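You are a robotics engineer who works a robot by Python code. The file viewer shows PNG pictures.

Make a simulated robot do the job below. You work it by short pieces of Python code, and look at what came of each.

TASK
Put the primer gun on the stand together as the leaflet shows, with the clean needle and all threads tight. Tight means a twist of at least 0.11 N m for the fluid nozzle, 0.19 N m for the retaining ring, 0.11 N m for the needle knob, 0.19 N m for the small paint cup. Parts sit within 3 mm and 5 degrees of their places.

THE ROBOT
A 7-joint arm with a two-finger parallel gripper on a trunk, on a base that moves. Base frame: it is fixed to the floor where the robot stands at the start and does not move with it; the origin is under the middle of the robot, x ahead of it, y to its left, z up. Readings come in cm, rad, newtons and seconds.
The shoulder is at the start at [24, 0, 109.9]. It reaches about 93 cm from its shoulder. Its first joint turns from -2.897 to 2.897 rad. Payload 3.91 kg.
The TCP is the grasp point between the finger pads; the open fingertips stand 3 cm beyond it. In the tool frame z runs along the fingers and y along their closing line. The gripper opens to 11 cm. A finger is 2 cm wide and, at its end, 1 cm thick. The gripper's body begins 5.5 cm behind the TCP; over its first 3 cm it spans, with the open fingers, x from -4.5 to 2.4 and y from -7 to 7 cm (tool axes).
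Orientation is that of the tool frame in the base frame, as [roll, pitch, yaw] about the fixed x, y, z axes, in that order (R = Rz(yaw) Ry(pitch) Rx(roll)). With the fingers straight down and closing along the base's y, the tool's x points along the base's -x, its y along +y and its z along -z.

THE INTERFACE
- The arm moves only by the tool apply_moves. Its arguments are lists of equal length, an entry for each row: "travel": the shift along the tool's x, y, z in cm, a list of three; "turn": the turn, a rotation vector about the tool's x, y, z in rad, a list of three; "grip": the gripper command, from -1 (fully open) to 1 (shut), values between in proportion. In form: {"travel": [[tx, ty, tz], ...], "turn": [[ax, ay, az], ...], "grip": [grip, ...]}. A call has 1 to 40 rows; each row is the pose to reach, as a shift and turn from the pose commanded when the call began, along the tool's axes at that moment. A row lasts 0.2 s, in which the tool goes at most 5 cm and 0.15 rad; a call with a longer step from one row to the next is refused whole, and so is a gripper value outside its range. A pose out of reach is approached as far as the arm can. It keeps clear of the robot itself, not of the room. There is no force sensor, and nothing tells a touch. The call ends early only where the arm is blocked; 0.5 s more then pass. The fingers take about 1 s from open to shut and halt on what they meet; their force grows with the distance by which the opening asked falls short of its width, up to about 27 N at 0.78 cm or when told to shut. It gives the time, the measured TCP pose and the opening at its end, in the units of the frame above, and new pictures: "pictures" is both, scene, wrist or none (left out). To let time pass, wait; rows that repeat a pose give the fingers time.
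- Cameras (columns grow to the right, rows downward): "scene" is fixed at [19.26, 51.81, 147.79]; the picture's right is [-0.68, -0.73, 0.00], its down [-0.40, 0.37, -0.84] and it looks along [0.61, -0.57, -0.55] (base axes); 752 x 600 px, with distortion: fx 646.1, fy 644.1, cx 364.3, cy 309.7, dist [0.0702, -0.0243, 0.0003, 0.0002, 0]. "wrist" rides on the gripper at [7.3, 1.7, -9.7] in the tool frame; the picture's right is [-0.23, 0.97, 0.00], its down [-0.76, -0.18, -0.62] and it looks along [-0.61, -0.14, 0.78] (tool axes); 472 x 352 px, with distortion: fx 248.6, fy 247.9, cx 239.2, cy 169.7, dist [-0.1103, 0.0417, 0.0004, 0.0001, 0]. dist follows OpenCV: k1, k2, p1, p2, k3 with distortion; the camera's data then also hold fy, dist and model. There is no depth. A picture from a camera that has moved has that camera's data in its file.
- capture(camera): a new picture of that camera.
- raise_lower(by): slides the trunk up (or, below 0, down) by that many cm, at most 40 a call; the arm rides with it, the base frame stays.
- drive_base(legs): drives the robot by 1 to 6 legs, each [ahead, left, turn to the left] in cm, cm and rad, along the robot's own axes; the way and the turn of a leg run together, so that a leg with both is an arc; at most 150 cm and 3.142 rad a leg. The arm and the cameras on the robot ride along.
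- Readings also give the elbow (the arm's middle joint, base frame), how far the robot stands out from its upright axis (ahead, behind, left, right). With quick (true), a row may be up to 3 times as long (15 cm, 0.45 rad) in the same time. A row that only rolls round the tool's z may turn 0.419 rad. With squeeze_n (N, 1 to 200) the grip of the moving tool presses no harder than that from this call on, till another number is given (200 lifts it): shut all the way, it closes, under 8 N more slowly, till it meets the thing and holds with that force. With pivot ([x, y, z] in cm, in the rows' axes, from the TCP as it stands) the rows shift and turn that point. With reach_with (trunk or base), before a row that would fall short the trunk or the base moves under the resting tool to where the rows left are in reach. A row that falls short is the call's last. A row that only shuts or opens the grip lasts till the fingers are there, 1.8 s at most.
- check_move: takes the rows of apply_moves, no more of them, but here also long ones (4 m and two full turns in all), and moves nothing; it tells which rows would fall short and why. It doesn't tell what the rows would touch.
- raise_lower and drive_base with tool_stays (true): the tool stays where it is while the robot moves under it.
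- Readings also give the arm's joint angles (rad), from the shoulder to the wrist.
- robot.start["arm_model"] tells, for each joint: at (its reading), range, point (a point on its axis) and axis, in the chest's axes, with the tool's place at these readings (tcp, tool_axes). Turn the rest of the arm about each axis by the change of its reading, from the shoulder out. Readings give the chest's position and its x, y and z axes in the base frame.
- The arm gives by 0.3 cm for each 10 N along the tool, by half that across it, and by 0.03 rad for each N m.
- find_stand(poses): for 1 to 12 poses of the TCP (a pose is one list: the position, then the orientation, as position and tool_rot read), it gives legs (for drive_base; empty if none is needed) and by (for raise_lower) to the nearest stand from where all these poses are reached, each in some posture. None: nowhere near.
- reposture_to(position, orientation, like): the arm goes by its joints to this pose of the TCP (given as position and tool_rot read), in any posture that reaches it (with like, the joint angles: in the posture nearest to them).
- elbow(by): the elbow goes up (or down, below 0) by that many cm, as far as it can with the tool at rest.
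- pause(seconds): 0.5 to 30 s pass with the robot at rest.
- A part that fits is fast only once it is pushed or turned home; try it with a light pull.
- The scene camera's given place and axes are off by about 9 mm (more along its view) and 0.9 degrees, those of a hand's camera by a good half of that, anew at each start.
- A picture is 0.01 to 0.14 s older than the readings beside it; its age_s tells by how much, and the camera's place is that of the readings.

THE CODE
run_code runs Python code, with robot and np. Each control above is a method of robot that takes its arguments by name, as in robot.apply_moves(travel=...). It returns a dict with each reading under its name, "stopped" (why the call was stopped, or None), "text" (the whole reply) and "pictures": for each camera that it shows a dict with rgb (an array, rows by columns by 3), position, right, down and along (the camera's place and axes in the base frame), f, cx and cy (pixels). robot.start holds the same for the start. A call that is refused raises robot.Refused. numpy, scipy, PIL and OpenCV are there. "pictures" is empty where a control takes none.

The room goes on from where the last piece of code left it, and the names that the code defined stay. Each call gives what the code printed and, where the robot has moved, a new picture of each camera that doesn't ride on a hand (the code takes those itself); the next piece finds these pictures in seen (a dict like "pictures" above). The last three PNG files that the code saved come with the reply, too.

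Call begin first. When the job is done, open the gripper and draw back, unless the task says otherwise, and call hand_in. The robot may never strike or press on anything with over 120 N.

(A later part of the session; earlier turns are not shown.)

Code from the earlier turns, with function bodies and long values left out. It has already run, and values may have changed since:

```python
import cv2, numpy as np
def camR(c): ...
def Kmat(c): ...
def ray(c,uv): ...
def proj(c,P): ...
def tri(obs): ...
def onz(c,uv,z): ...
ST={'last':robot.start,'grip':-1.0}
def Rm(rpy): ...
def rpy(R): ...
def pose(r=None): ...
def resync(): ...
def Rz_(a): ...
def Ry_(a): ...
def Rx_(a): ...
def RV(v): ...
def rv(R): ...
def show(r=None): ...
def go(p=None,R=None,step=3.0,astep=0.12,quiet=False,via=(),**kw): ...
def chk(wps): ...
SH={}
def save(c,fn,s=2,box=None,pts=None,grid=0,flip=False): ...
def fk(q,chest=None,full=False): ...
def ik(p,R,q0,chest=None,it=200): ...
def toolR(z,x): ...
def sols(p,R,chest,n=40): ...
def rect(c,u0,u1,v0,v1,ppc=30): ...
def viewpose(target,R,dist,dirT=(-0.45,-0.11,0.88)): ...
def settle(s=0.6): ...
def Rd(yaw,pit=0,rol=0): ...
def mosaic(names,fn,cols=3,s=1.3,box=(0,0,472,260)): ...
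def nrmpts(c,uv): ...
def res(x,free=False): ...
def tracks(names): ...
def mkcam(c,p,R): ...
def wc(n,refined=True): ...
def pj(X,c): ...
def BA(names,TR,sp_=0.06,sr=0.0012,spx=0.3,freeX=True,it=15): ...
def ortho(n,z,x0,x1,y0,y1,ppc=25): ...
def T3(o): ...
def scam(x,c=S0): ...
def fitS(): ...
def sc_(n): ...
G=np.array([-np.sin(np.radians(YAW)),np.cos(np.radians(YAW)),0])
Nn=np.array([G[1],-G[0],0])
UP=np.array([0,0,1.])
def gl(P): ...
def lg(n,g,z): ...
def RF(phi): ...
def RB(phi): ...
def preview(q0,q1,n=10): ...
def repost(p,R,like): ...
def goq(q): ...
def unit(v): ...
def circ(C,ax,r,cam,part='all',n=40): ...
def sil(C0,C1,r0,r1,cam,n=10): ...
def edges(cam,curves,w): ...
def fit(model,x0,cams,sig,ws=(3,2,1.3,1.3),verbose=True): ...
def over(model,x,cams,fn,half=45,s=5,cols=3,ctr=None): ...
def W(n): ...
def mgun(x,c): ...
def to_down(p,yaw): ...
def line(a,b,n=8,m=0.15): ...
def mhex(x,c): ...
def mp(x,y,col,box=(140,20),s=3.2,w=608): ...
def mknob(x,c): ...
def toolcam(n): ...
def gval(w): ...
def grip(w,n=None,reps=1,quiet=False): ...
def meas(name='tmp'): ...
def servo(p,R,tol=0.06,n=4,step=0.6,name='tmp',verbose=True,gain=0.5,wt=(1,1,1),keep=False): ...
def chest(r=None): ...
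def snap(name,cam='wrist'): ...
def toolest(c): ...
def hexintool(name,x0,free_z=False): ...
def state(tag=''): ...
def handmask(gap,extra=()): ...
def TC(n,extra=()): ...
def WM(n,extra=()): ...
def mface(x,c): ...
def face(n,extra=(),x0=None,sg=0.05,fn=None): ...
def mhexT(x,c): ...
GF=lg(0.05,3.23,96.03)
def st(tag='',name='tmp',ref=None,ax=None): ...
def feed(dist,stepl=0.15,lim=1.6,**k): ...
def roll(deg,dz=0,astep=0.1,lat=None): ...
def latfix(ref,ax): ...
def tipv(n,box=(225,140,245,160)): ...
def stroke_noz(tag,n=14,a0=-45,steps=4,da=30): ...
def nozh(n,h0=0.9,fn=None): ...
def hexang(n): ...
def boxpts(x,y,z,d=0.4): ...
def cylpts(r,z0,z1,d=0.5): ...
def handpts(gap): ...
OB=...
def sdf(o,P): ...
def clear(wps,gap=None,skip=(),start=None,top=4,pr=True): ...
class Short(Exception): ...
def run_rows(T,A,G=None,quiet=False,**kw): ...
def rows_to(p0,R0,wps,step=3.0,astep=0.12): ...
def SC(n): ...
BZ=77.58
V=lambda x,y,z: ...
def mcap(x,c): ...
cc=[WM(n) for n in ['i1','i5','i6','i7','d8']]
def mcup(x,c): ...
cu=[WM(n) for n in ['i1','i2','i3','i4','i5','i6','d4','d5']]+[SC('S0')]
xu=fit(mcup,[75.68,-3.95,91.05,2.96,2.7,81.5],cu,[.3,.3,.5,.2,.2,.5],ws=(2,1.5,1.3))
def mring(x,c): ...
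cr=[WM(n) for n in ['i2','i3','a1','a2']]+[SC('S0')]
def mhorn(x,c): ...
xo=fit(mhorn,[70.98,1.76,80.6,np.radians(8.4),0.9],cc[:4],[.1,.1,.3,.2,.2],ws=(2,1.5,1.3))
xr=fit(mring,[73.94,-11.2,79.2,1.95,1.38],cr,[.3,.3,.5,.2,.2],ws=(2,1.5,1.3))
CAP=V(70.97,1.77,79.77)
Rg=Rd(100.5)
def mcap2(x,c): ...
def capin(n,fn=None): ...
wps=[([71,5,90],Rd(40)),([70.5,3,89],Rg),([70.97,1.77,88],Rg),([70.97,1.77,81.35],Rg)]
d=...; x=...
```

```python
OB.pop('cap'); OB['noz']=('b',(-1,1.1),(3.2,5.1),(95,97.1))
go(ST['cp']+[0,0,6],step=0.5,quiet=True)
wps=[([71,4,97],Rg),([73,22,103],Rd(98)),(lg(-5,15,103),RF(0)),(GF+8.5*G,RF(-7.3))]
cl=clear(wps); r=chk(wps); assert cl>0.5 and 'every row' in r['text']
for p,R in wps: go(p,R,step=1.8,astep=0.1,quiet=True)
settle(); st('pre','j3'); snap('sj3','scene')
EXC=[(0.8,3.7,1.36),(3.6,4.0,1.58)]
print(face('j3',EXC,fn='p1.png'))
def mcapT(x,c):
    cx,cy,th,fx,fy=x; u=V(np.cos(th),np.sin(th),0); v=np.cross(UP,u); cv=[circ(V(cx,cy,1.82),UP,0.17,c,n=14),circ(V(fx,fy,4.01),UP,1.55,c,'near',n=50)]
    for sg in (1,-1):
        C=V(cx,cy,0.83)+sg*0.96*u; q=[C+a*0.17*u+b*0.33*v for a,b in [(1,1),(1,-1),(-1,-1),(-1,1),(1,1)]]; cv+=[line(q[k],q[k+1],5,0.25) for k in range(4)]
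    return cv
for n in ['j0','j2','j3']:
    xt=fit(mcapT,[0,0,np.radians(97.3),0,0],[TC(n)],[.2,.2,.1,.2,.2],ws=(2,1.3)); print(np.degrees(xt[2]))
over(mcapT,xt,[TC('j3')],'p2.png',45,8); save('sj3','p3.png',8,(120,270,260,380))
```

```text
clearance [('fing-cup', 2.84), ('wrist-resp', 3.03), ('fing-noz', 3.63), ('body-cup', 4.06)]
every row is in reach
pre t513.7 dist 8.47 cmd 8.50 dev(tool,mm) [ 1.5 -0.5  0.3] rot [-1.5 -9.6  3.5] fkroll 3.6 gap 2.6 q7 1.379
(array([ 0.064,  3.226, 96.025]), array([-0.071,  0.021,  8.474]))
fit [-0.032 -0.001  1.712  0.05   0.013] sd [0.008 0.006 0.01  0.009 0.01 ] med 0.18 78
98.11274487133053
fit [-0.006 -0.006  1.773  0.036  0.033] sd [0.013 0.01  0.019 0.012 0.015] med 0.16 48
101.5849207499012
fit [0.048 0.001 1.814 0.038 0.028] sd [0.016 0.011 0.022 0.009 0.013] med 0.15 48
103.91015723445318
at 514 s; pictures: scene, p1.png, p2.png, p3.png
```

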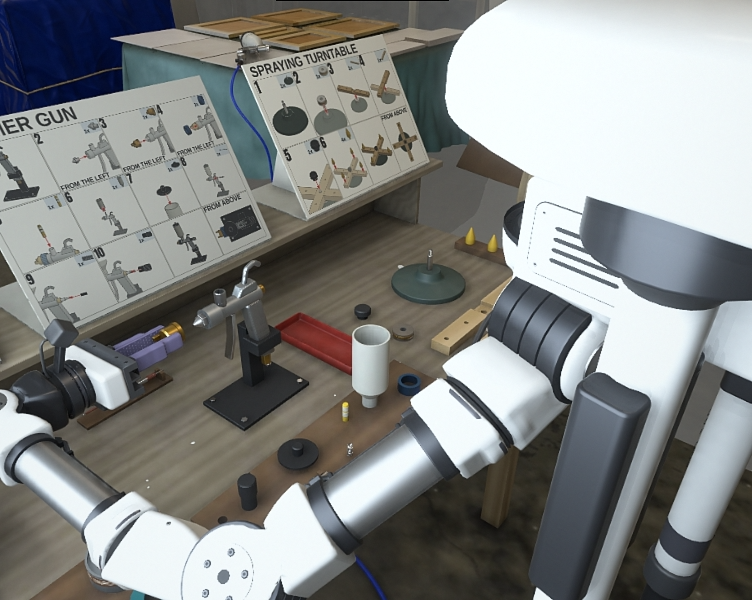

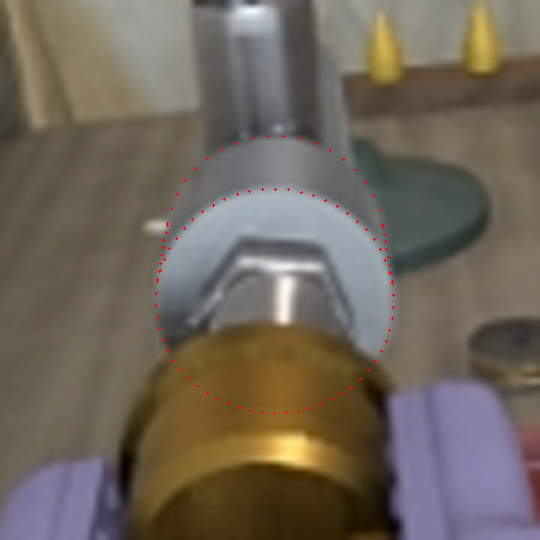

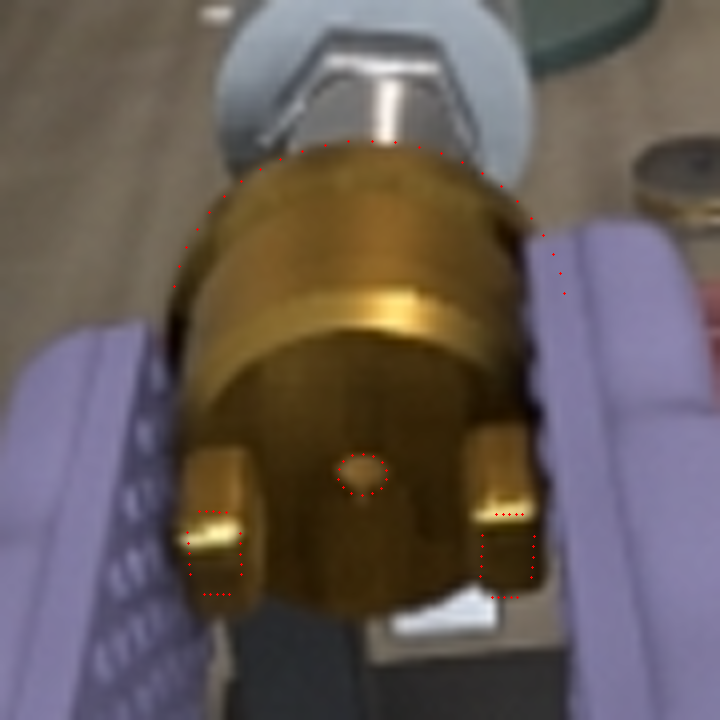

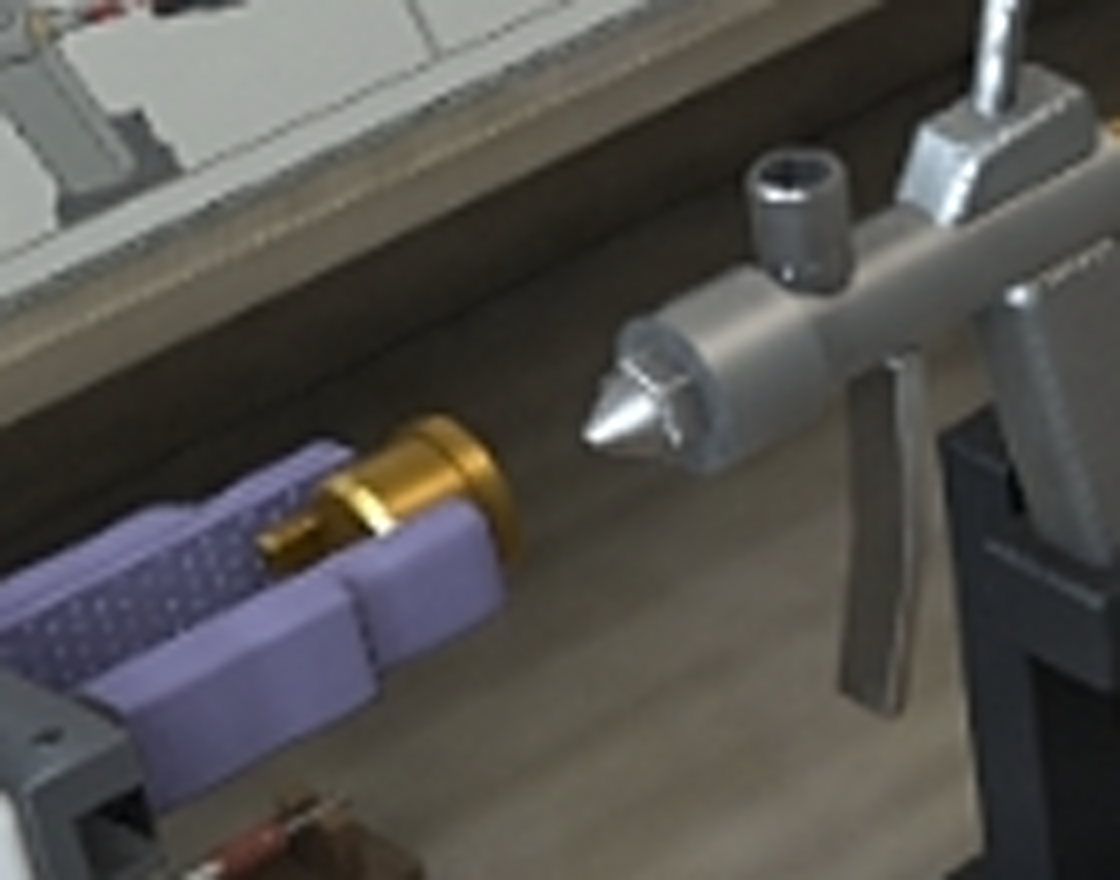

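```python
c=toolcam('j3'); uvm=proj(c,np.concatenate(mcapT(xt,c))); m=(uvm.min(0)+uvm.max(0))/2; x0,y0=int(m[0]-45),int(m[1]-45)
a,b=[onz(c,((u+.5)/8-.5+x0,(v+.5)/8-.5+y0),0.88) for u,v in [(211,535),(505,512)]]; print(a,b,np.degrees(np.arctan2(*(b-a)[[1,0]])))
go(GF+5.4*G,RF(-7.5),step=0.4,quiet=True); settle(); st('near','j4'); x,d=face('j4',EXC); print(x,d)
go(ST['cp']+ST['cR']@V((d[0]-0.03)*0.7,d[1]*0.7,0.4),step=0.2,quiet=True); settle(); st('near','j4'); x,d=face('j4',EXC); print(x,d)
print(feed(1.35,lim=2.0)); snap('j5'); snap('sj5','scene'); print(face('j5',EXC))
mosaic(['j4','j5'],'p1.png',2,6,(175,60,295,200)); save('sj5','p3.png',10,(150,280,250,360))
```

```text
[ 0.393 -0.925  0.88 ] [0.129 0.985 0.88 ] 97.87789410413163
near t516.2 dist 5.39 cmd 5.40 dev(tool,mm) [1.5 0.5 0.1] rot [-1.9 -4.9  0.9] fkroll 1.4 gap 2.6 q7 1.346
[ 0.038  3.228 95.98 ] [-0.178 -0.053  5.396]
near t517.4 dist 5.05 cmd 5.00 dev(tool,mm) [ 1.8  0.6 -0.5] rot [-1.6 -4.1  0.6] fkroll 0.1 gap 2.6 q7 1.344
[ 0.06   3.23  95.995] [-0.044 -0.05   5.05 ]
feed t518.4 dist 4.81 cmd 4.85 dev(tool,mm) [1.7 0.9 0.4] rot [ 0.2 -4.6  0.5] fkroll 0.4 gap 2.6 q7 1.342
feed t519.2 dist 4.73 cmd 4.70 dev(tool,mm) [ 1.7  1.1 -0.3] rot [-0.7 -4.3  0.6] fkroll 0.1 gap 2.6 q7 1.34
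feed t520.2 dist 4.73 cmd 4.55 dev(tool,mm) [ 2.2  0.7 -1.8] rot [-1.  -2.6  1.6] fkroll 1.1 gap 2.6 q7 1.342
feed t521.5 dist 4.35 cmd 4.40 dev(tool,mm) [1.7 0.5 0.5] rot [-2.3 -4.4  1.3] fkroll 1.7 gap 2.58 q7 1.34
feed t522.7 dist 4.22 cmd 4.25 dev(tool,mm) [2.1 0.1 0.3] rot [-1.7 -3.5  0.4] fkroll -0.2 gap 2.58 q7 1.337
feed t523.5 dist 4.19 cmd 4.10 dev(tool,mm) [ 1.7  1.  -0.9] rot [ 0.9 -5.8  1.5] fkroll 1.2 gap 2.58 q7 1.337
feed t524.4 dist 4.01 cmd 3.95 dev(tool,mm) [ 1.7 -0.1 -0.6] rot [-1.3 -4.8 -0.4] fkroll -1.1 gap 2.57 q7 1.335
feed t525.2 dist 4.00 cmd 3.80 dev(tool,mm) [ 1.7  0.1 -2. ] rot [-1.3 -4.3 -0.3] fkroll -1.1 gap 2.56 q7 1.335
feed t526.2 dist 3.87 cmd 3.65 dev(tool,mm) [ 1.4  1.3 -2.2] rot [ 1.5 -3.8  0.1] fkroll -0.2 gap 2.55 q7 1.333
True
(array([-0.055,  3.224, 96.045]), array([0.022, 0.022, 3.872]))
at 526 s; pictures: scene, p1.png, p3.png
```

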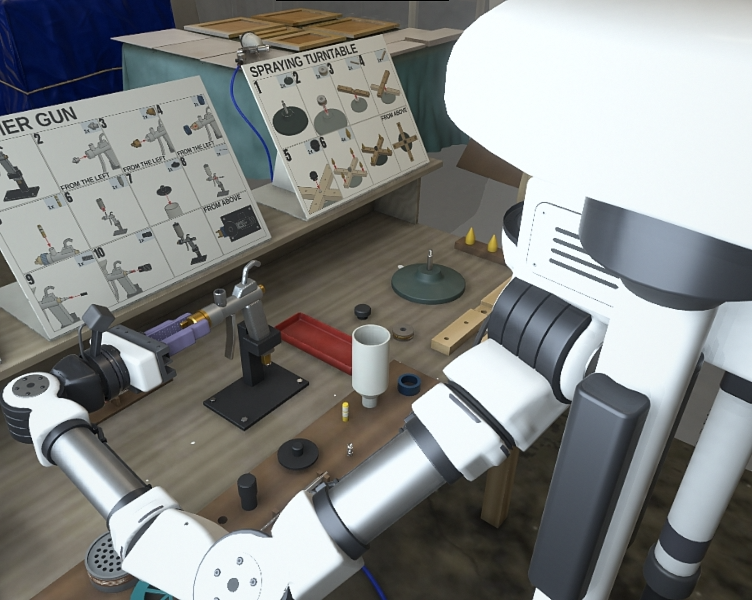

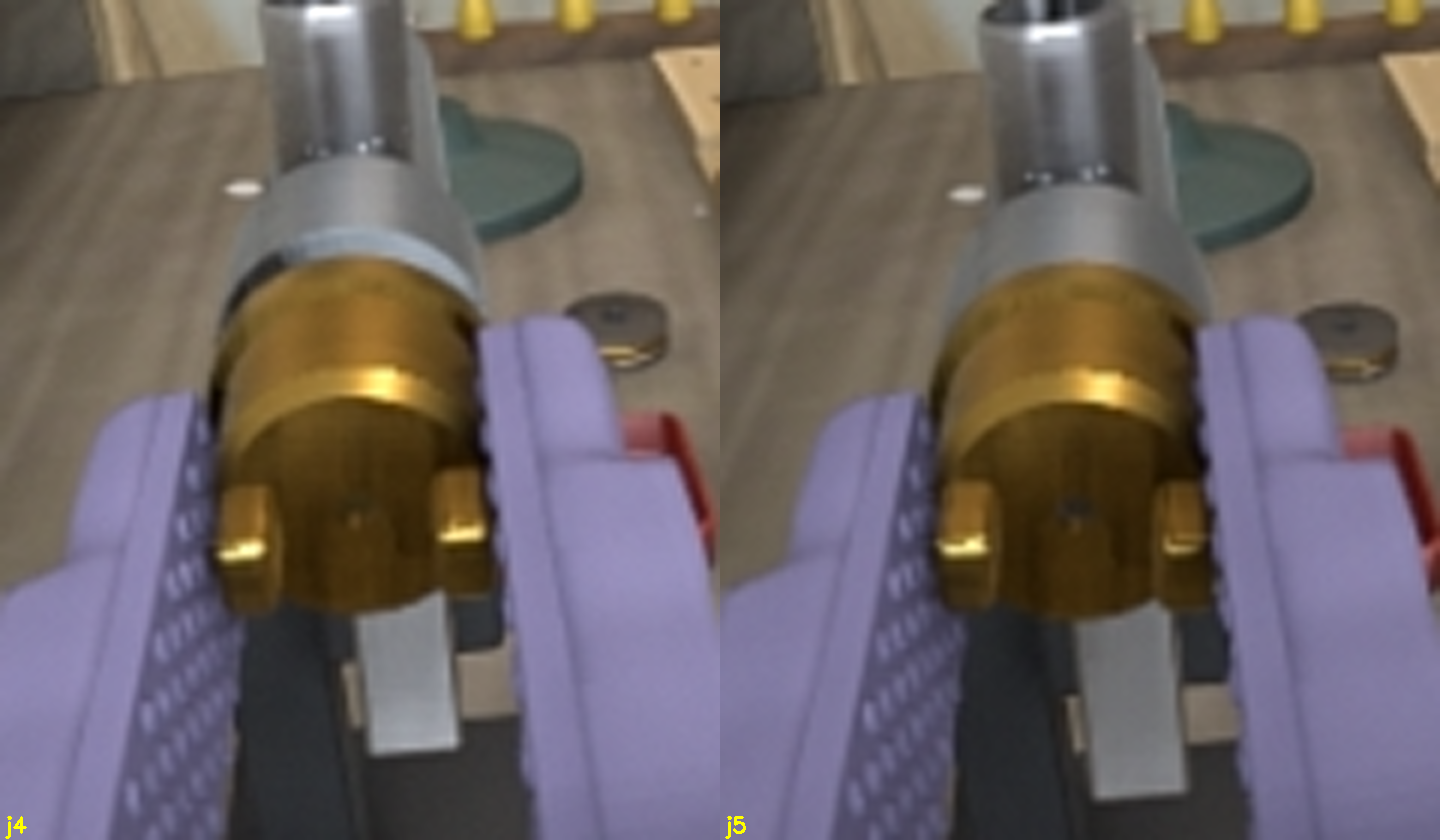

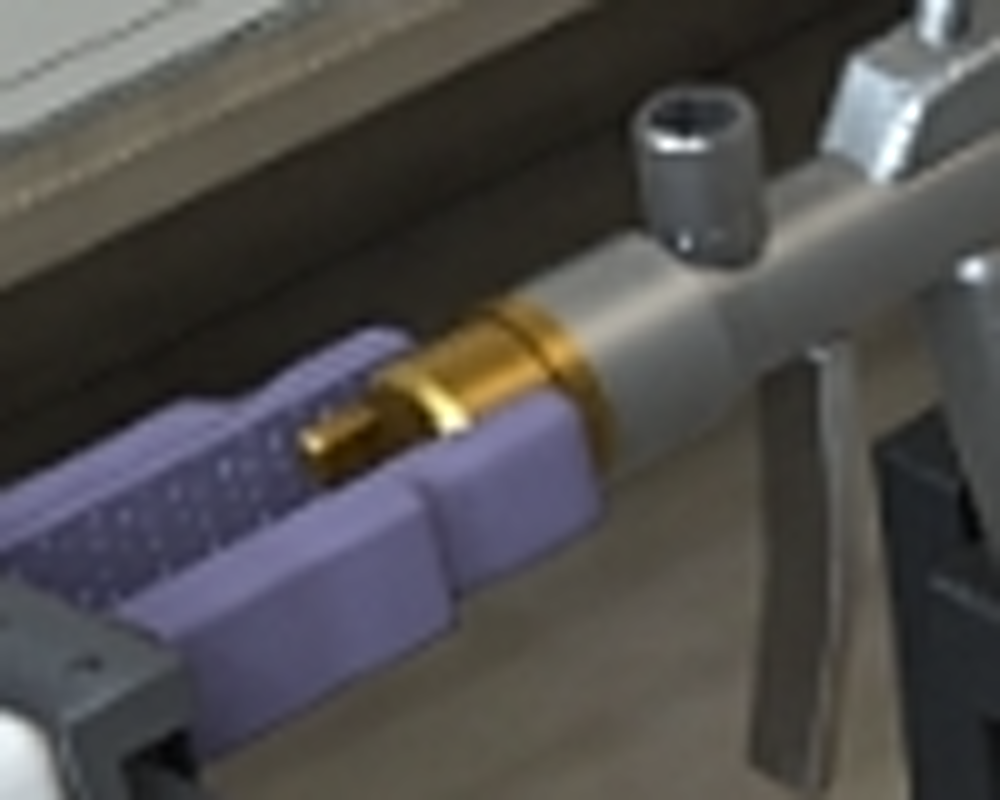

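```python
def hornang(n,g=3.13,show_=None):
    c=W(n); im=c['rgb'].astype(float); x,_=face(n,EXC); C=lg(*x); out=[]
    for sg in (1,-1):
        u,v=proj(c,C+g*G+sg*0.96*Nn+0.3*UP)[0]; u,v=int(round(u)),int(round(v)); pa=im[v-5:v+6,u-5:u+6].sum(2); w_=np.clip(pa-(pa.min()+0.6*(pa.max()-pa.min())),0,None); Y,X=np.mgrid[v-5:v+6,u-5:u+6]
        uv=((w_*X).sum()/w_.sum(),(w_*Y).sum()/w_.sum()); o,d=ray(c,uv); P=o+d*(((C+g*G)-o)@G)/(d@G); out.append(gl(P))
    return np.degrees(np.arctan2(out[0][2]-out[1][2],out[0][0]-out[1][0])),out
print(hornang('j5'))
go(GF+4.15*G+(ST['cp']-GF-G*((ST['cp']-GF)@G)),step=0.1,quiet=True); settle(); st('pull','j6'); print(hornang('j6'))
snap('sj6','scene'); mosaic(['j5','j6'],'p1.png',2,6,(175,60,295,200)); save('sj6','p3.png',10,(150,280,250,360))
```

```text
(np.float64(6.0604600424354205), [array([ 0.856,  6.354, 96.436]), array([-0.947,  6.354, 96.245])])
pull t528.1 dist 4.02 cmd 4.15 dev(tool,mm) [ 0.8 -0.1  1.3] rot [-4.6 -6.2  0.8] fkroll 1.0 gap 2.55 q7 1.339
(np.float64(0.8389394340242381), [array([ 1.001,  6.351, 96.258]), array([-1.029,  6.351, 96.228])])
at 528 s; pictures: scene, p1.png, p3.png
```

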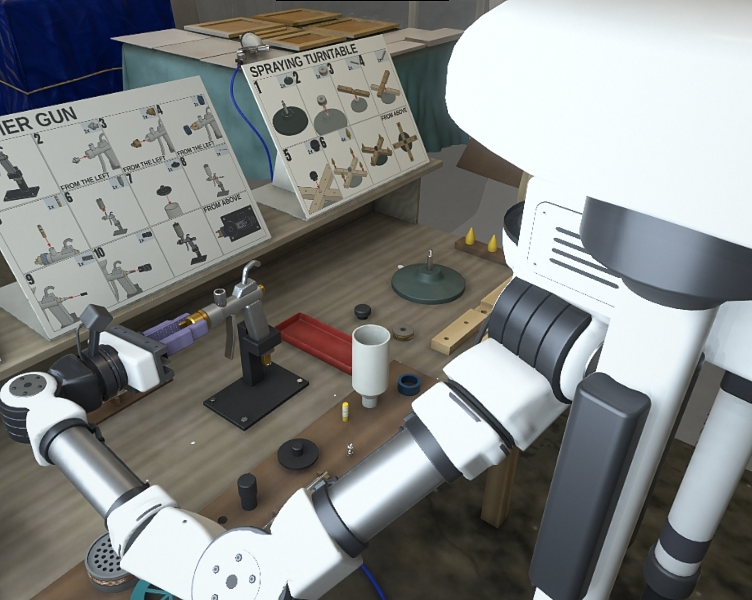

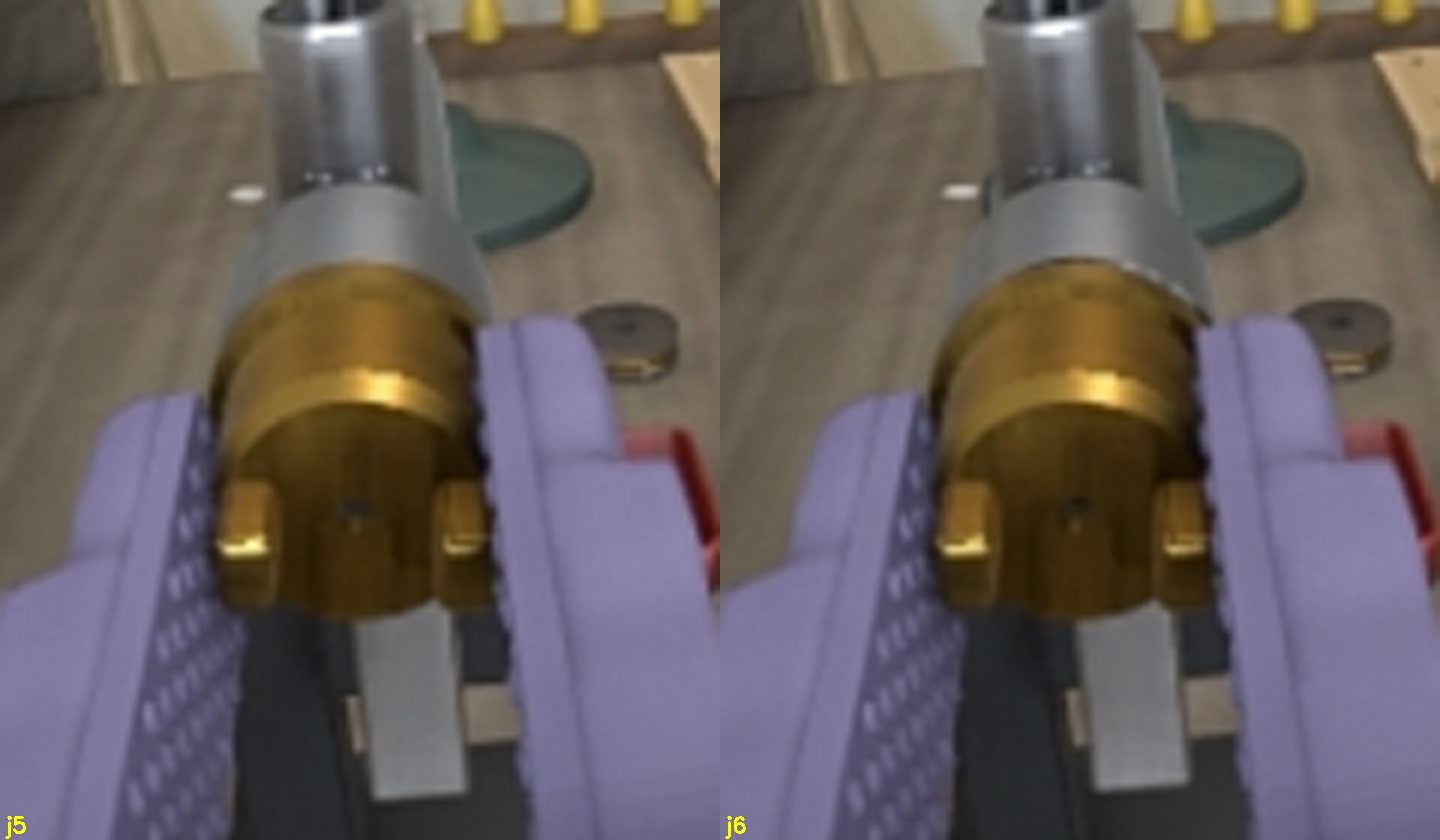

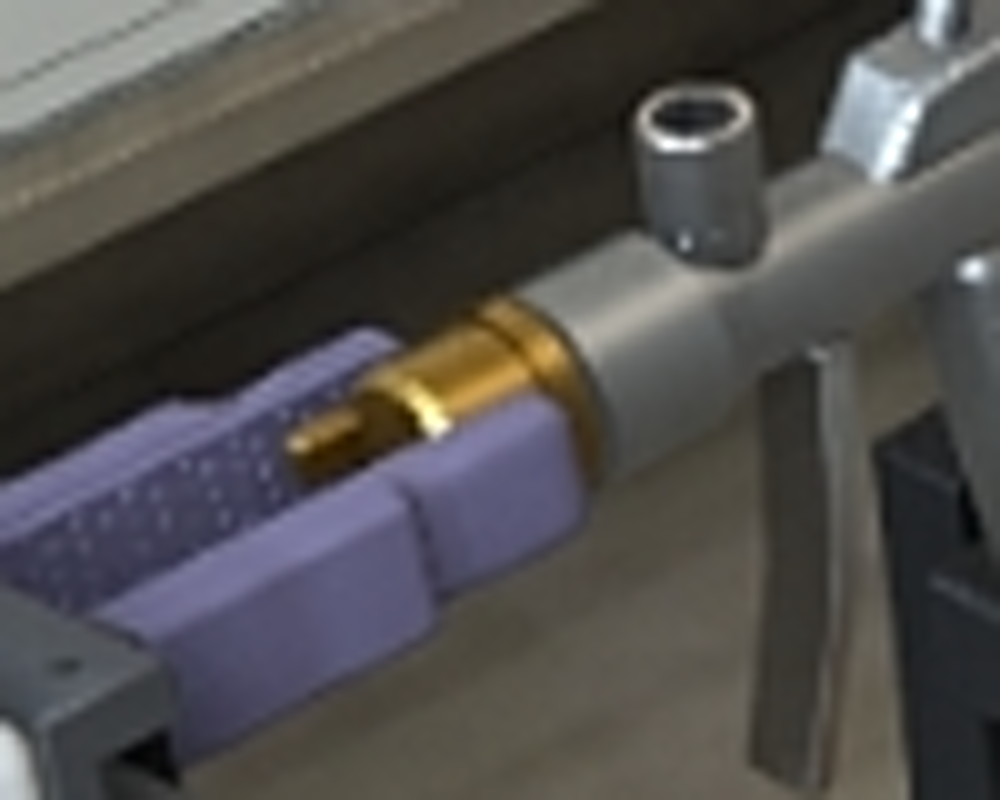

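```python
def hornT(n,uvs,z):
    c=toolcam(n); a,b=[onz(c,uv,z) for uv in uvs]; R=W(n)['T'][1]; d=R@(b-a); return round(np.degrees(np.arctan2(*(b-a)[[1,0]])),1),round(np.degrees(np.arctan2(d[2],-(d@Nn))),1)
def hornhl(n,guess):
    im=SH[n]['rgb'].astype(float).sum(2); out=[]
    for u,v in guess:
        u,v=int(round(u)),int(round(v)); pr=im[v-4:v+6,u-1:u+2].mean(1); up=cv2.resize(pr[:,None],(1,len(pr)*20),interpolation=cv2.INTER_CUBIC)[:,0]; k=np.argmin(np.gradient(up)); out.append((u,v-4+(k+.5)/20-.5))
    return out
for n in ['j3','j4','j5','j6']:
    h=hornhl(n,[(215,151),(252,150)]); print(n,np.round(h,2).tolist(),hornT(n,h,0.8))
go(None,RF(-11.5),astep=0.03,quiet=True); settle(); st('rolled','j7'); h=hornhl('j7',[(215,151),(252,150)]); print(np.round(h,2).tolist(),hornT('j7',h,0.8))
feed(0.6,lim=2.6); snap('j8'); h=hornhl('j8',[(215,151),(252,150)]); print(np.round(h,2).tolist(),hornT('j8',h,0.8))
snap('sj8','scene'); mosaic(['j7','j8'],'p1.png',2,6,(175,60,295,200)); save('sj8','p3.png',10,(150,280,250,360))
```

```text
j3 [[215.0, 152.78], [252.0, 149.57]] (np.float64(97.3), np.float64(-0.2))
j4 [[215.0, 152.68], [252.0, 149.57]] (np.float64(97.5), np.float64(-0.0))
j5 [[215.0, 151.93], [252.0, 151.72]] (np.float64(102.9), np.float64(-5.4))
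j6 [[215.0, 151.88], [252.0, 151.82]] (np.float64(103.2), np.float64(-5.7))
rolled t529.8 dist 4.10 cmd 4.15 dev(tool,mm) [2.4 0.5 0.5] rot [-2.6 -6.4 -1.1] fkroll -0.9 gap 2.55 q7 1.283
[[215.0, 151.88], [252.0, 151.68]] (np.float64(102.9), np.float64(-1.3))
feed t530.7 dist 3.96 cmd 4.00 dev(tool,mm) [2.1 0.8 0.4] rot [-2.6 -6.  -1.7] fkroll -2.1 gap 2.55 q7 1.281
feed t531.6 dist 3.82 cmd 3.85 dev(tool,mm) [1.9 0.6 0.3] rot [-6.5 -5.5 -2.7] fkroll -2.6 gap 2.55 q7 1.281
feed t532.5 dist 3.83 cmd 3.70 dev(tool,mm) [ 1.8  0.6 -1.3] rot [-5.9 -5.6 -3.2] fkroll -2.6 gap 2.55 q7 1.281
feed t533.4 dist 3.77 cmd 3.55 dev(tool,mm) [ 1.9  0.6 -2.2] rot [-0.1 -0.3 -3.2] fkroll -3.3 gap 2.55 q7 1.279
[[215.0, 152.02], [252.0, 152.02]] (np.float64(103.2), np.float64(-1.6))
at 533 s; pictures: scene, p1.png, p3.png
```

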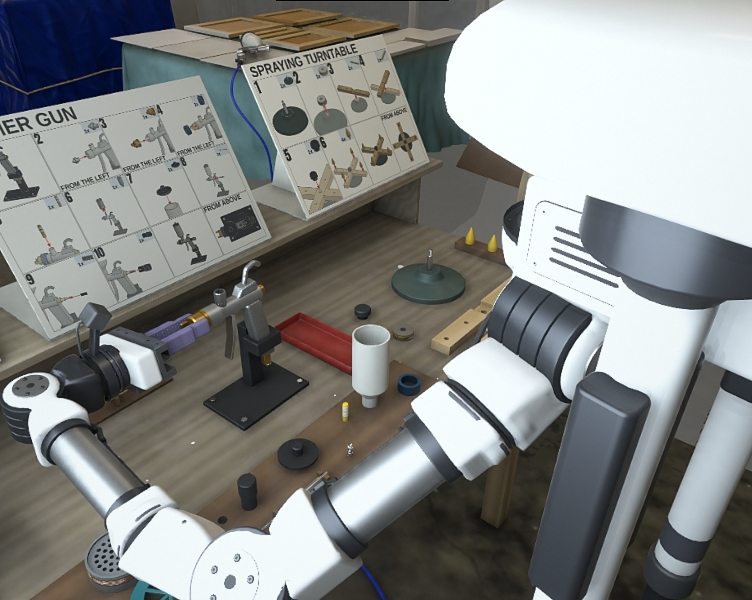

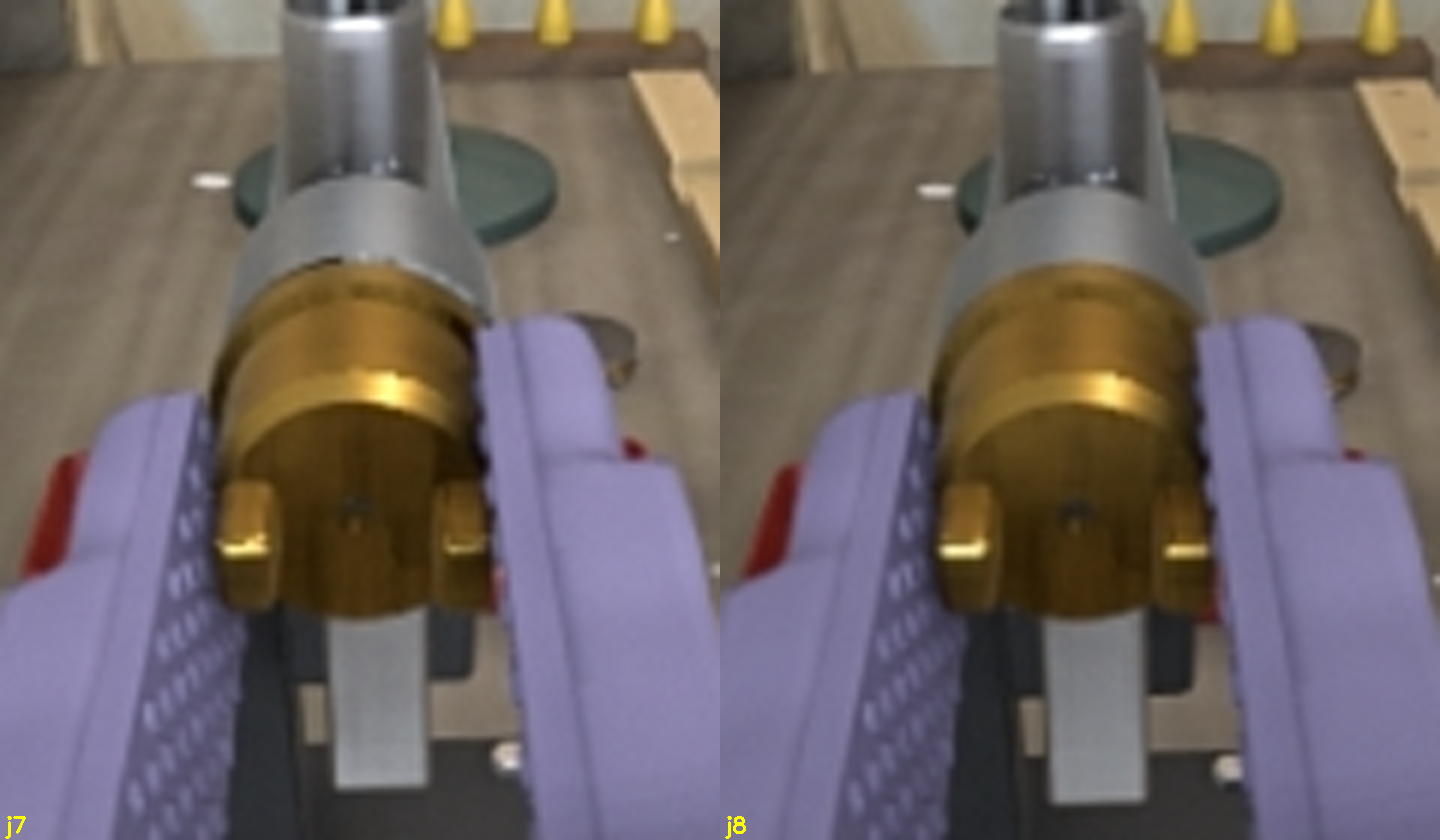

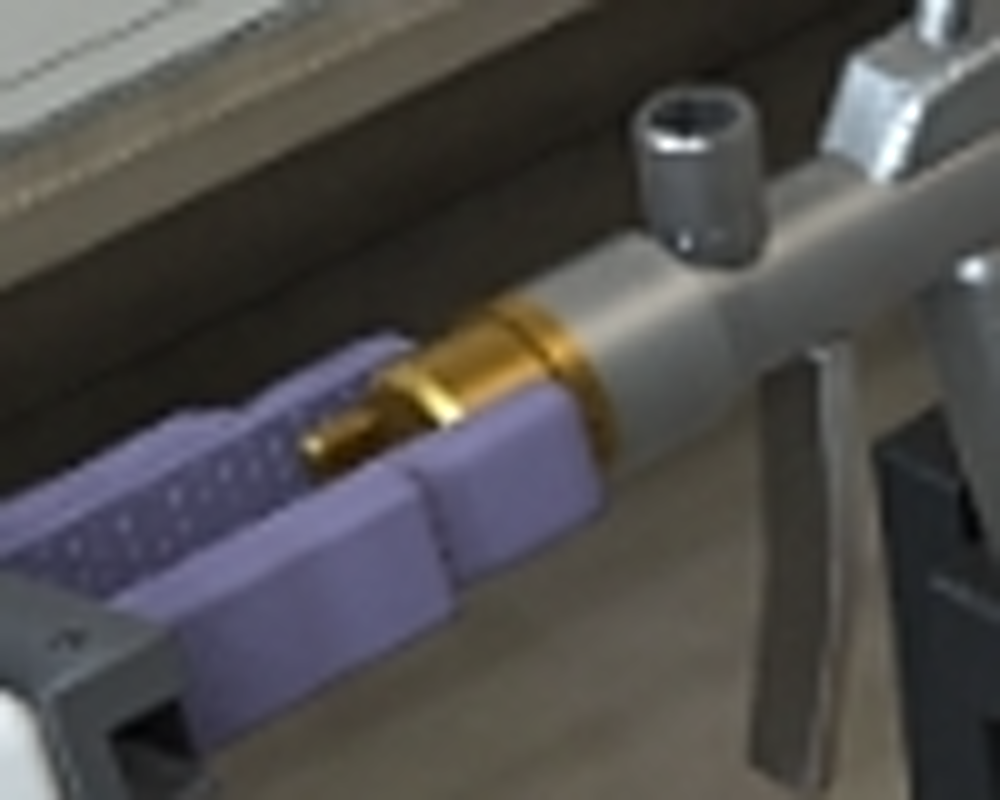

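```python
go(ST['cp']+0.15*G,RF(-13),astep=0.03,quiet=True); settle(); st('rolled','j9'); h=hornhl('j9',[(215,151),(252,150)]); print(hornT('j9',h,0.8))
def scenepos(n,box,ref):
    a=cv2.resize(cv2.cvtColor(SH[ref]['rgb'],cv2.COLOR_RGB2GRAY)[box[1]:box[3],box[0]:box[2]],None,fx=10,fy=10,interpolation=cv2.INTER_CUBIC)
    b=cv2.resize(cv2.cvtColor(SH[n]['rgb'],cv2.COLOR_RGB2GRAY)[box[1]-5:box[3]+5,box[0]-5:box[2]+5],None,fx=10,fy=10,interpolation=cv2.INTER_CUBIC)
    _,s_,_,l=cv2.minMaxLoc(cv2.matchTemplate(b,a,cv2.TM_CCOEFF_NORMED)); return (l[0]-50)/10,(l[1]-50)/10,round(s_,2)
for dz in (0.15,0.15,0.1,-0.2,-0.2,-0.15,-0.1,-0.1):
    go(ST['cp']-dz*G,step=0.1,quiet=True); settle(); st('push' if dz>0 else 'pull','j10'); snap('stmp','scene'); print('    cap in scene',scenepos('stmp',(189,313,201,321),'sj8'),hornT('j10',hornhl('j10',[(215,151),(252,150)]),0.8))
```

```text
rolled t534.5 dist 3.77 cmd 3.70 dev(tool,mm) [ 2.1  0.7 -0.7] rot [ 3.7 -4.4  1.2] fkroll 1.2 gap 2.54 q7 1.257
(np.float64(103.5), np.float64(-0.6))
push t535.5 dist 3.79 cmd 3.55 dev(tool,mm) [ 1.6  0.3 -2.4] rot [ 3.9 -4.3 -0.1] fkroll -0.9 gap 2.54 q7 1.255
    cap in scene (0.0, 0.0, 0.99) (np.float64(103.8), np.float64(-0.8))
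push t536.6 dist 3.80 cmd 3.40 dev(tool,mm) [ 1.5  0.2 -4. ] rot [ 3.9 -5.6 -0.3] fkroll -0.6 gap 2.54 q7 1.255
    cap in scene (0.0, 0.0, 0.99) (np.float64(103.6), np.float64(-0.6))
push t537.7 dist 3.75 cmd 3.30 dev(tool,mm) [ 1.4  0.3 -4.5] rot [ 3.6 -5.2 -1.7] fkroll -1.5 gap 2.58 q7 1.253
    cap in scene (0.0, -0.1, 0.99) (np.float64(103.4), np.float64(-0.3))
pull t538.9 dist 3.73 cmd 3.50 dev(tool,mm) [ 1.4  0.1 -2.3] rot [ 2.1 -4.2 -1.2] fkroll -1.2 gap 2.57 q7 1.255
    cap in scene (0.0, -0.1, 0.98) (np.float64(103.2), np.float64(-0.2))
pull t540.2 dist 3.74 cmd 3.70 dev(tool,mm) [ 1.7  0.2 -0.4] rot [ 1.9 -4.  -0.1] fkroll 0.4 gap 2.57 q7 1.255
    cap in scene (0.0, -0.1, 0.99) (np.float64(103.2), np.float64(-0.2))
pull t541.4 dist 3.79 cmd 3.85 dev(tool,mm) [1.6 0.2 0.6] rot [ 0.9 -4.6 -0.7] fkroll -0.8 gap 2.57 q7 1.255
    cap in scene (-0.3, 0.3, 0.98) (np.float64(103.3), np.float64(-0.3))
pull t542.3 dist 3.77 cmd 3.95 dev(tool,mm) [1.3 0.2 1.8] rot [ 0.6 -3.7 -1. ] fkroll -1.4 gap 2.57 q7 1.255
    cap in scene (-0.3, 0.3, 0.98) (np.float64(103.3), np.float64(-0.3))
pull t543.3 dist 3.80 cmd 4.05 dev(tool,mm) [1.2 0.3 2.5] rot [ 1.9 -3.3 -0.6] fkroll -0.6 gap 2.57 q7 1.257
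    cap in scene (-0.3, 0.3, 0.98) (np.float64(103.3), np.float64(-0.3))
at 543 s; pictures: scene
```

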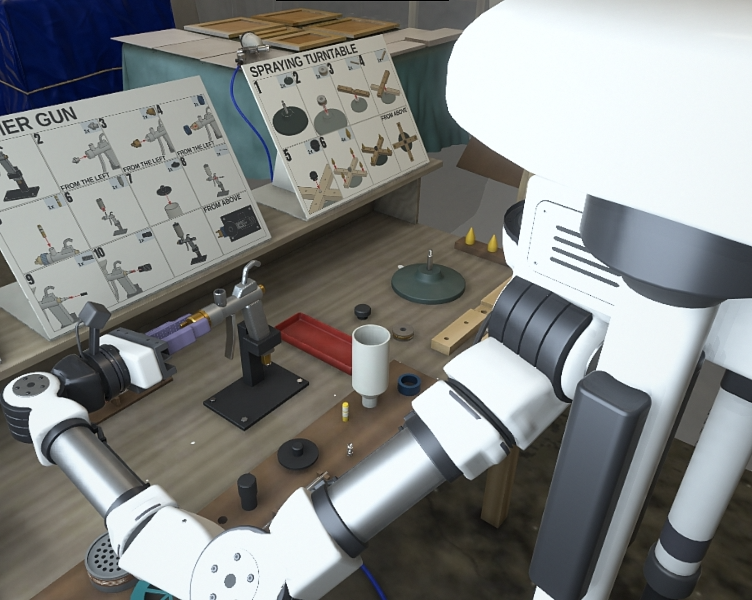

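```python
lat=ST['cp']-GF-G*((ST['cp']-GF)@G)
go(GF+lat+3.45*G,step=0.15,quiet=True); settle(); st('push')
go(GF+lat+3.68*G,step=0.15,quiet=True); settle(); st('ease'); snap('stmp','scene'); print(scenepos('stmp',(189,313,201,321),'sj8'))
grip(3.1,quiet=True); settle(1.5); st('open','j11'); snap('sj11','scene'); print(scenepos('sj11',(189,313,201,321),'sj8'),hornT('j11',hornhl('j11',[(215,151),(252,150)]),0.8))
mosaic(['j10','j11'],'p1.png',2,6,(175,60,295,200)); save('sj11','p3.png',10,(150,280,250,360))
```

```text
push t544.9 dist 3.75 cmd 3.45 dev(tool,mm) [ 1.3  0.2 -3. ] rot [ 1.5 -3.9 -0.8] fkroll -1.1 gap 2.57 q7 1.255
ease t546.2 dist 3.78 cmd 3.68 dev(tool,mm) [ 1.1  0.5 -1. ] rot [ 1.8 -2.2 -1.1] fkroll -0.8 gap 2.57 q7 1.255
(-0.3, 0.3, 0.98)
open t549.0 dist 3.58 cmd 3.68 dev(tool,mm) [ 0.6 -0.2  1. ] rot [ 2.2 -2.2 -0.7] fkroll -0.1 gap 3.05 q7 1.257
(-0.2, 0.4, 0.97) (np.float64(104.2), np.float64(-1.2))
at 549 s; pictures: scene, p1.png, p3.png
```

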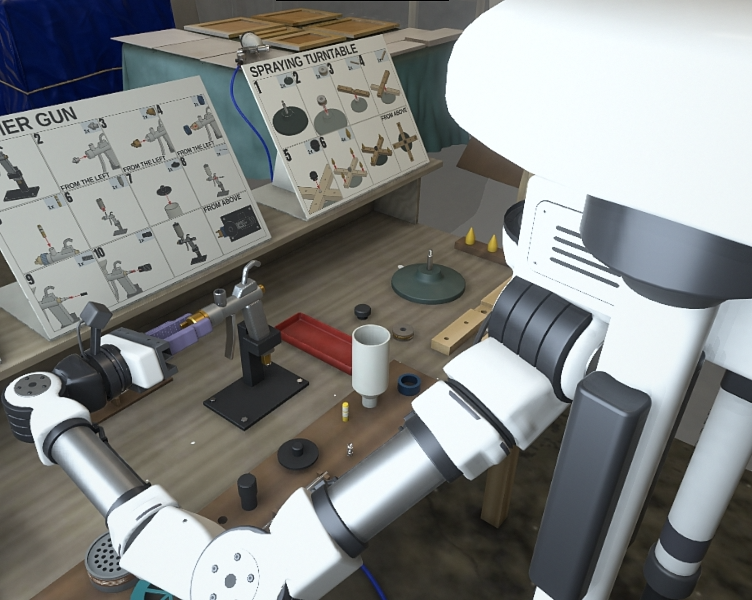

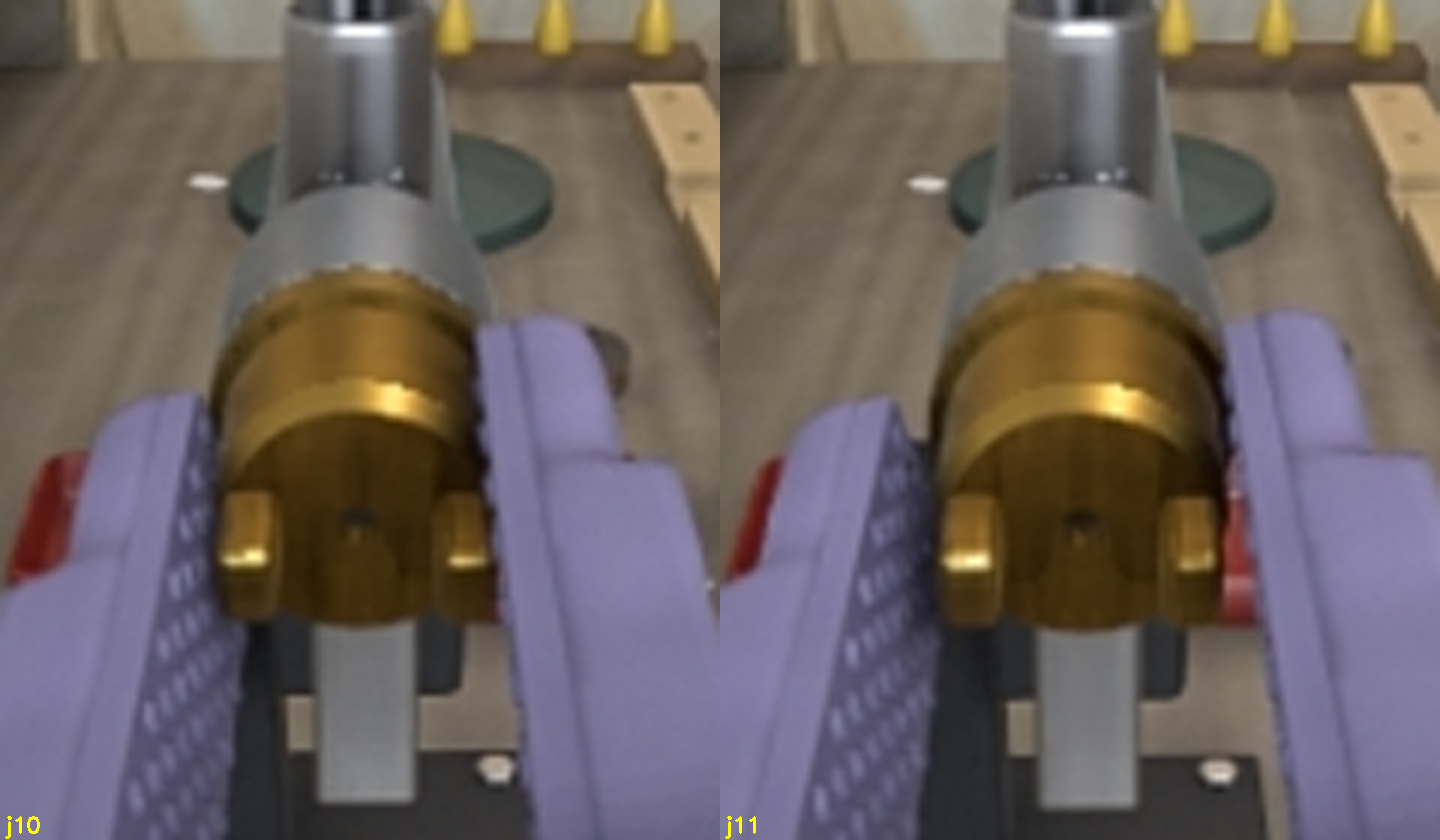

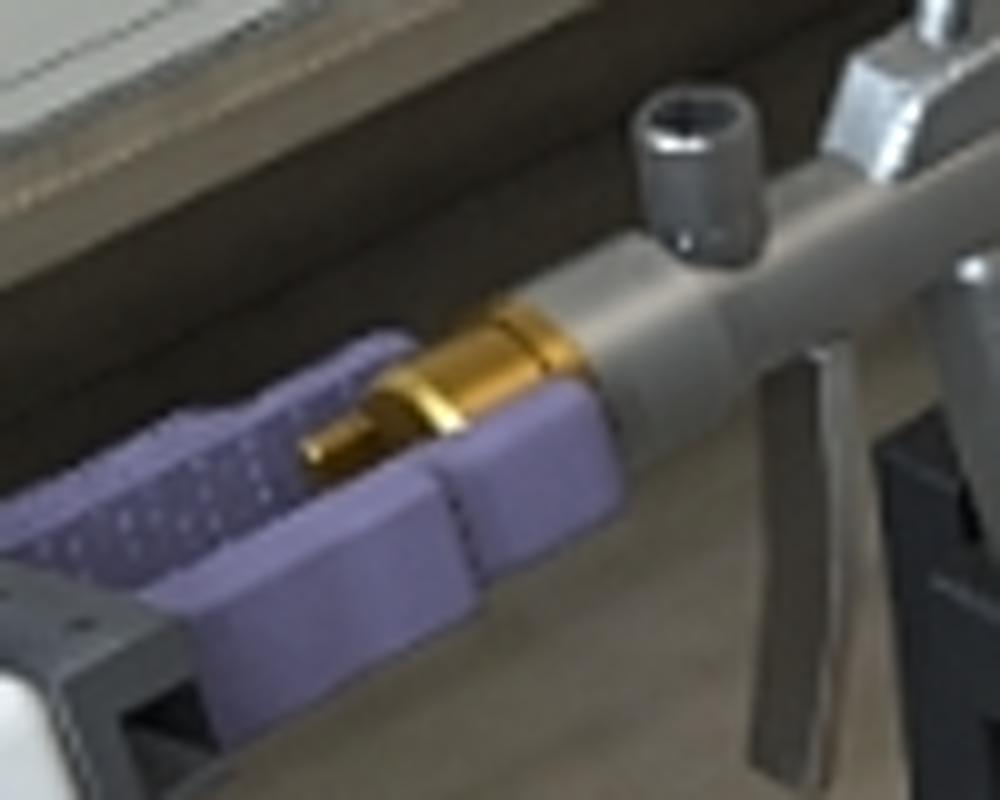

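```python
grip(5.0,quiet=True); go(GF+7*G,RF(-13),step=0.8,quiet=True); settle(); st('back','j12'); snap('sj12','scene')
go(GF+7*G,RF(70),quiet=True); settle(); st('side','j13')
mosaic(['j12','j13'],'p1.png',2,7,(180,50,290,170)); save('sj12','p3.png',10,(150,280,250,360))
OB['noz']=('b',(-1.55,1.65),(3.2,6.5),(94.4,97.6))
RING=V(xr[0],xr[1],79.28)
for yaw in range(-180,180,10):
    cl=clear([([RING[0],RING[1],81.0],Rd(yaw))],gap=4.6,skip=('ring','board'),start=([RING[0],RING[1],83],Rd(yaw)),pr=False)
    if cl>0: print(yaw,round(cl,2),end='; ')
```

```text
back t552.3 dist 6.82 cmd 7.00 dev(tool,mm) [1.5 0.5 1.8] rot [-0.8 -2.3 -2. ] fkroll -2.8 gap 5.0 q7 1.272
side t555.9 dist 6.94 cmd 7.00 dev(tool,mm) [ 1.3 -1.6  0.6] rot [-3.9  0.8  4. ] fkroll 4.0 gap 5.0 q7 2.588
-140 0.52; -130 0.53; 70 0.06; 80 0.09;
at 556 s; pictures: scene, p1.png, p3.png
```

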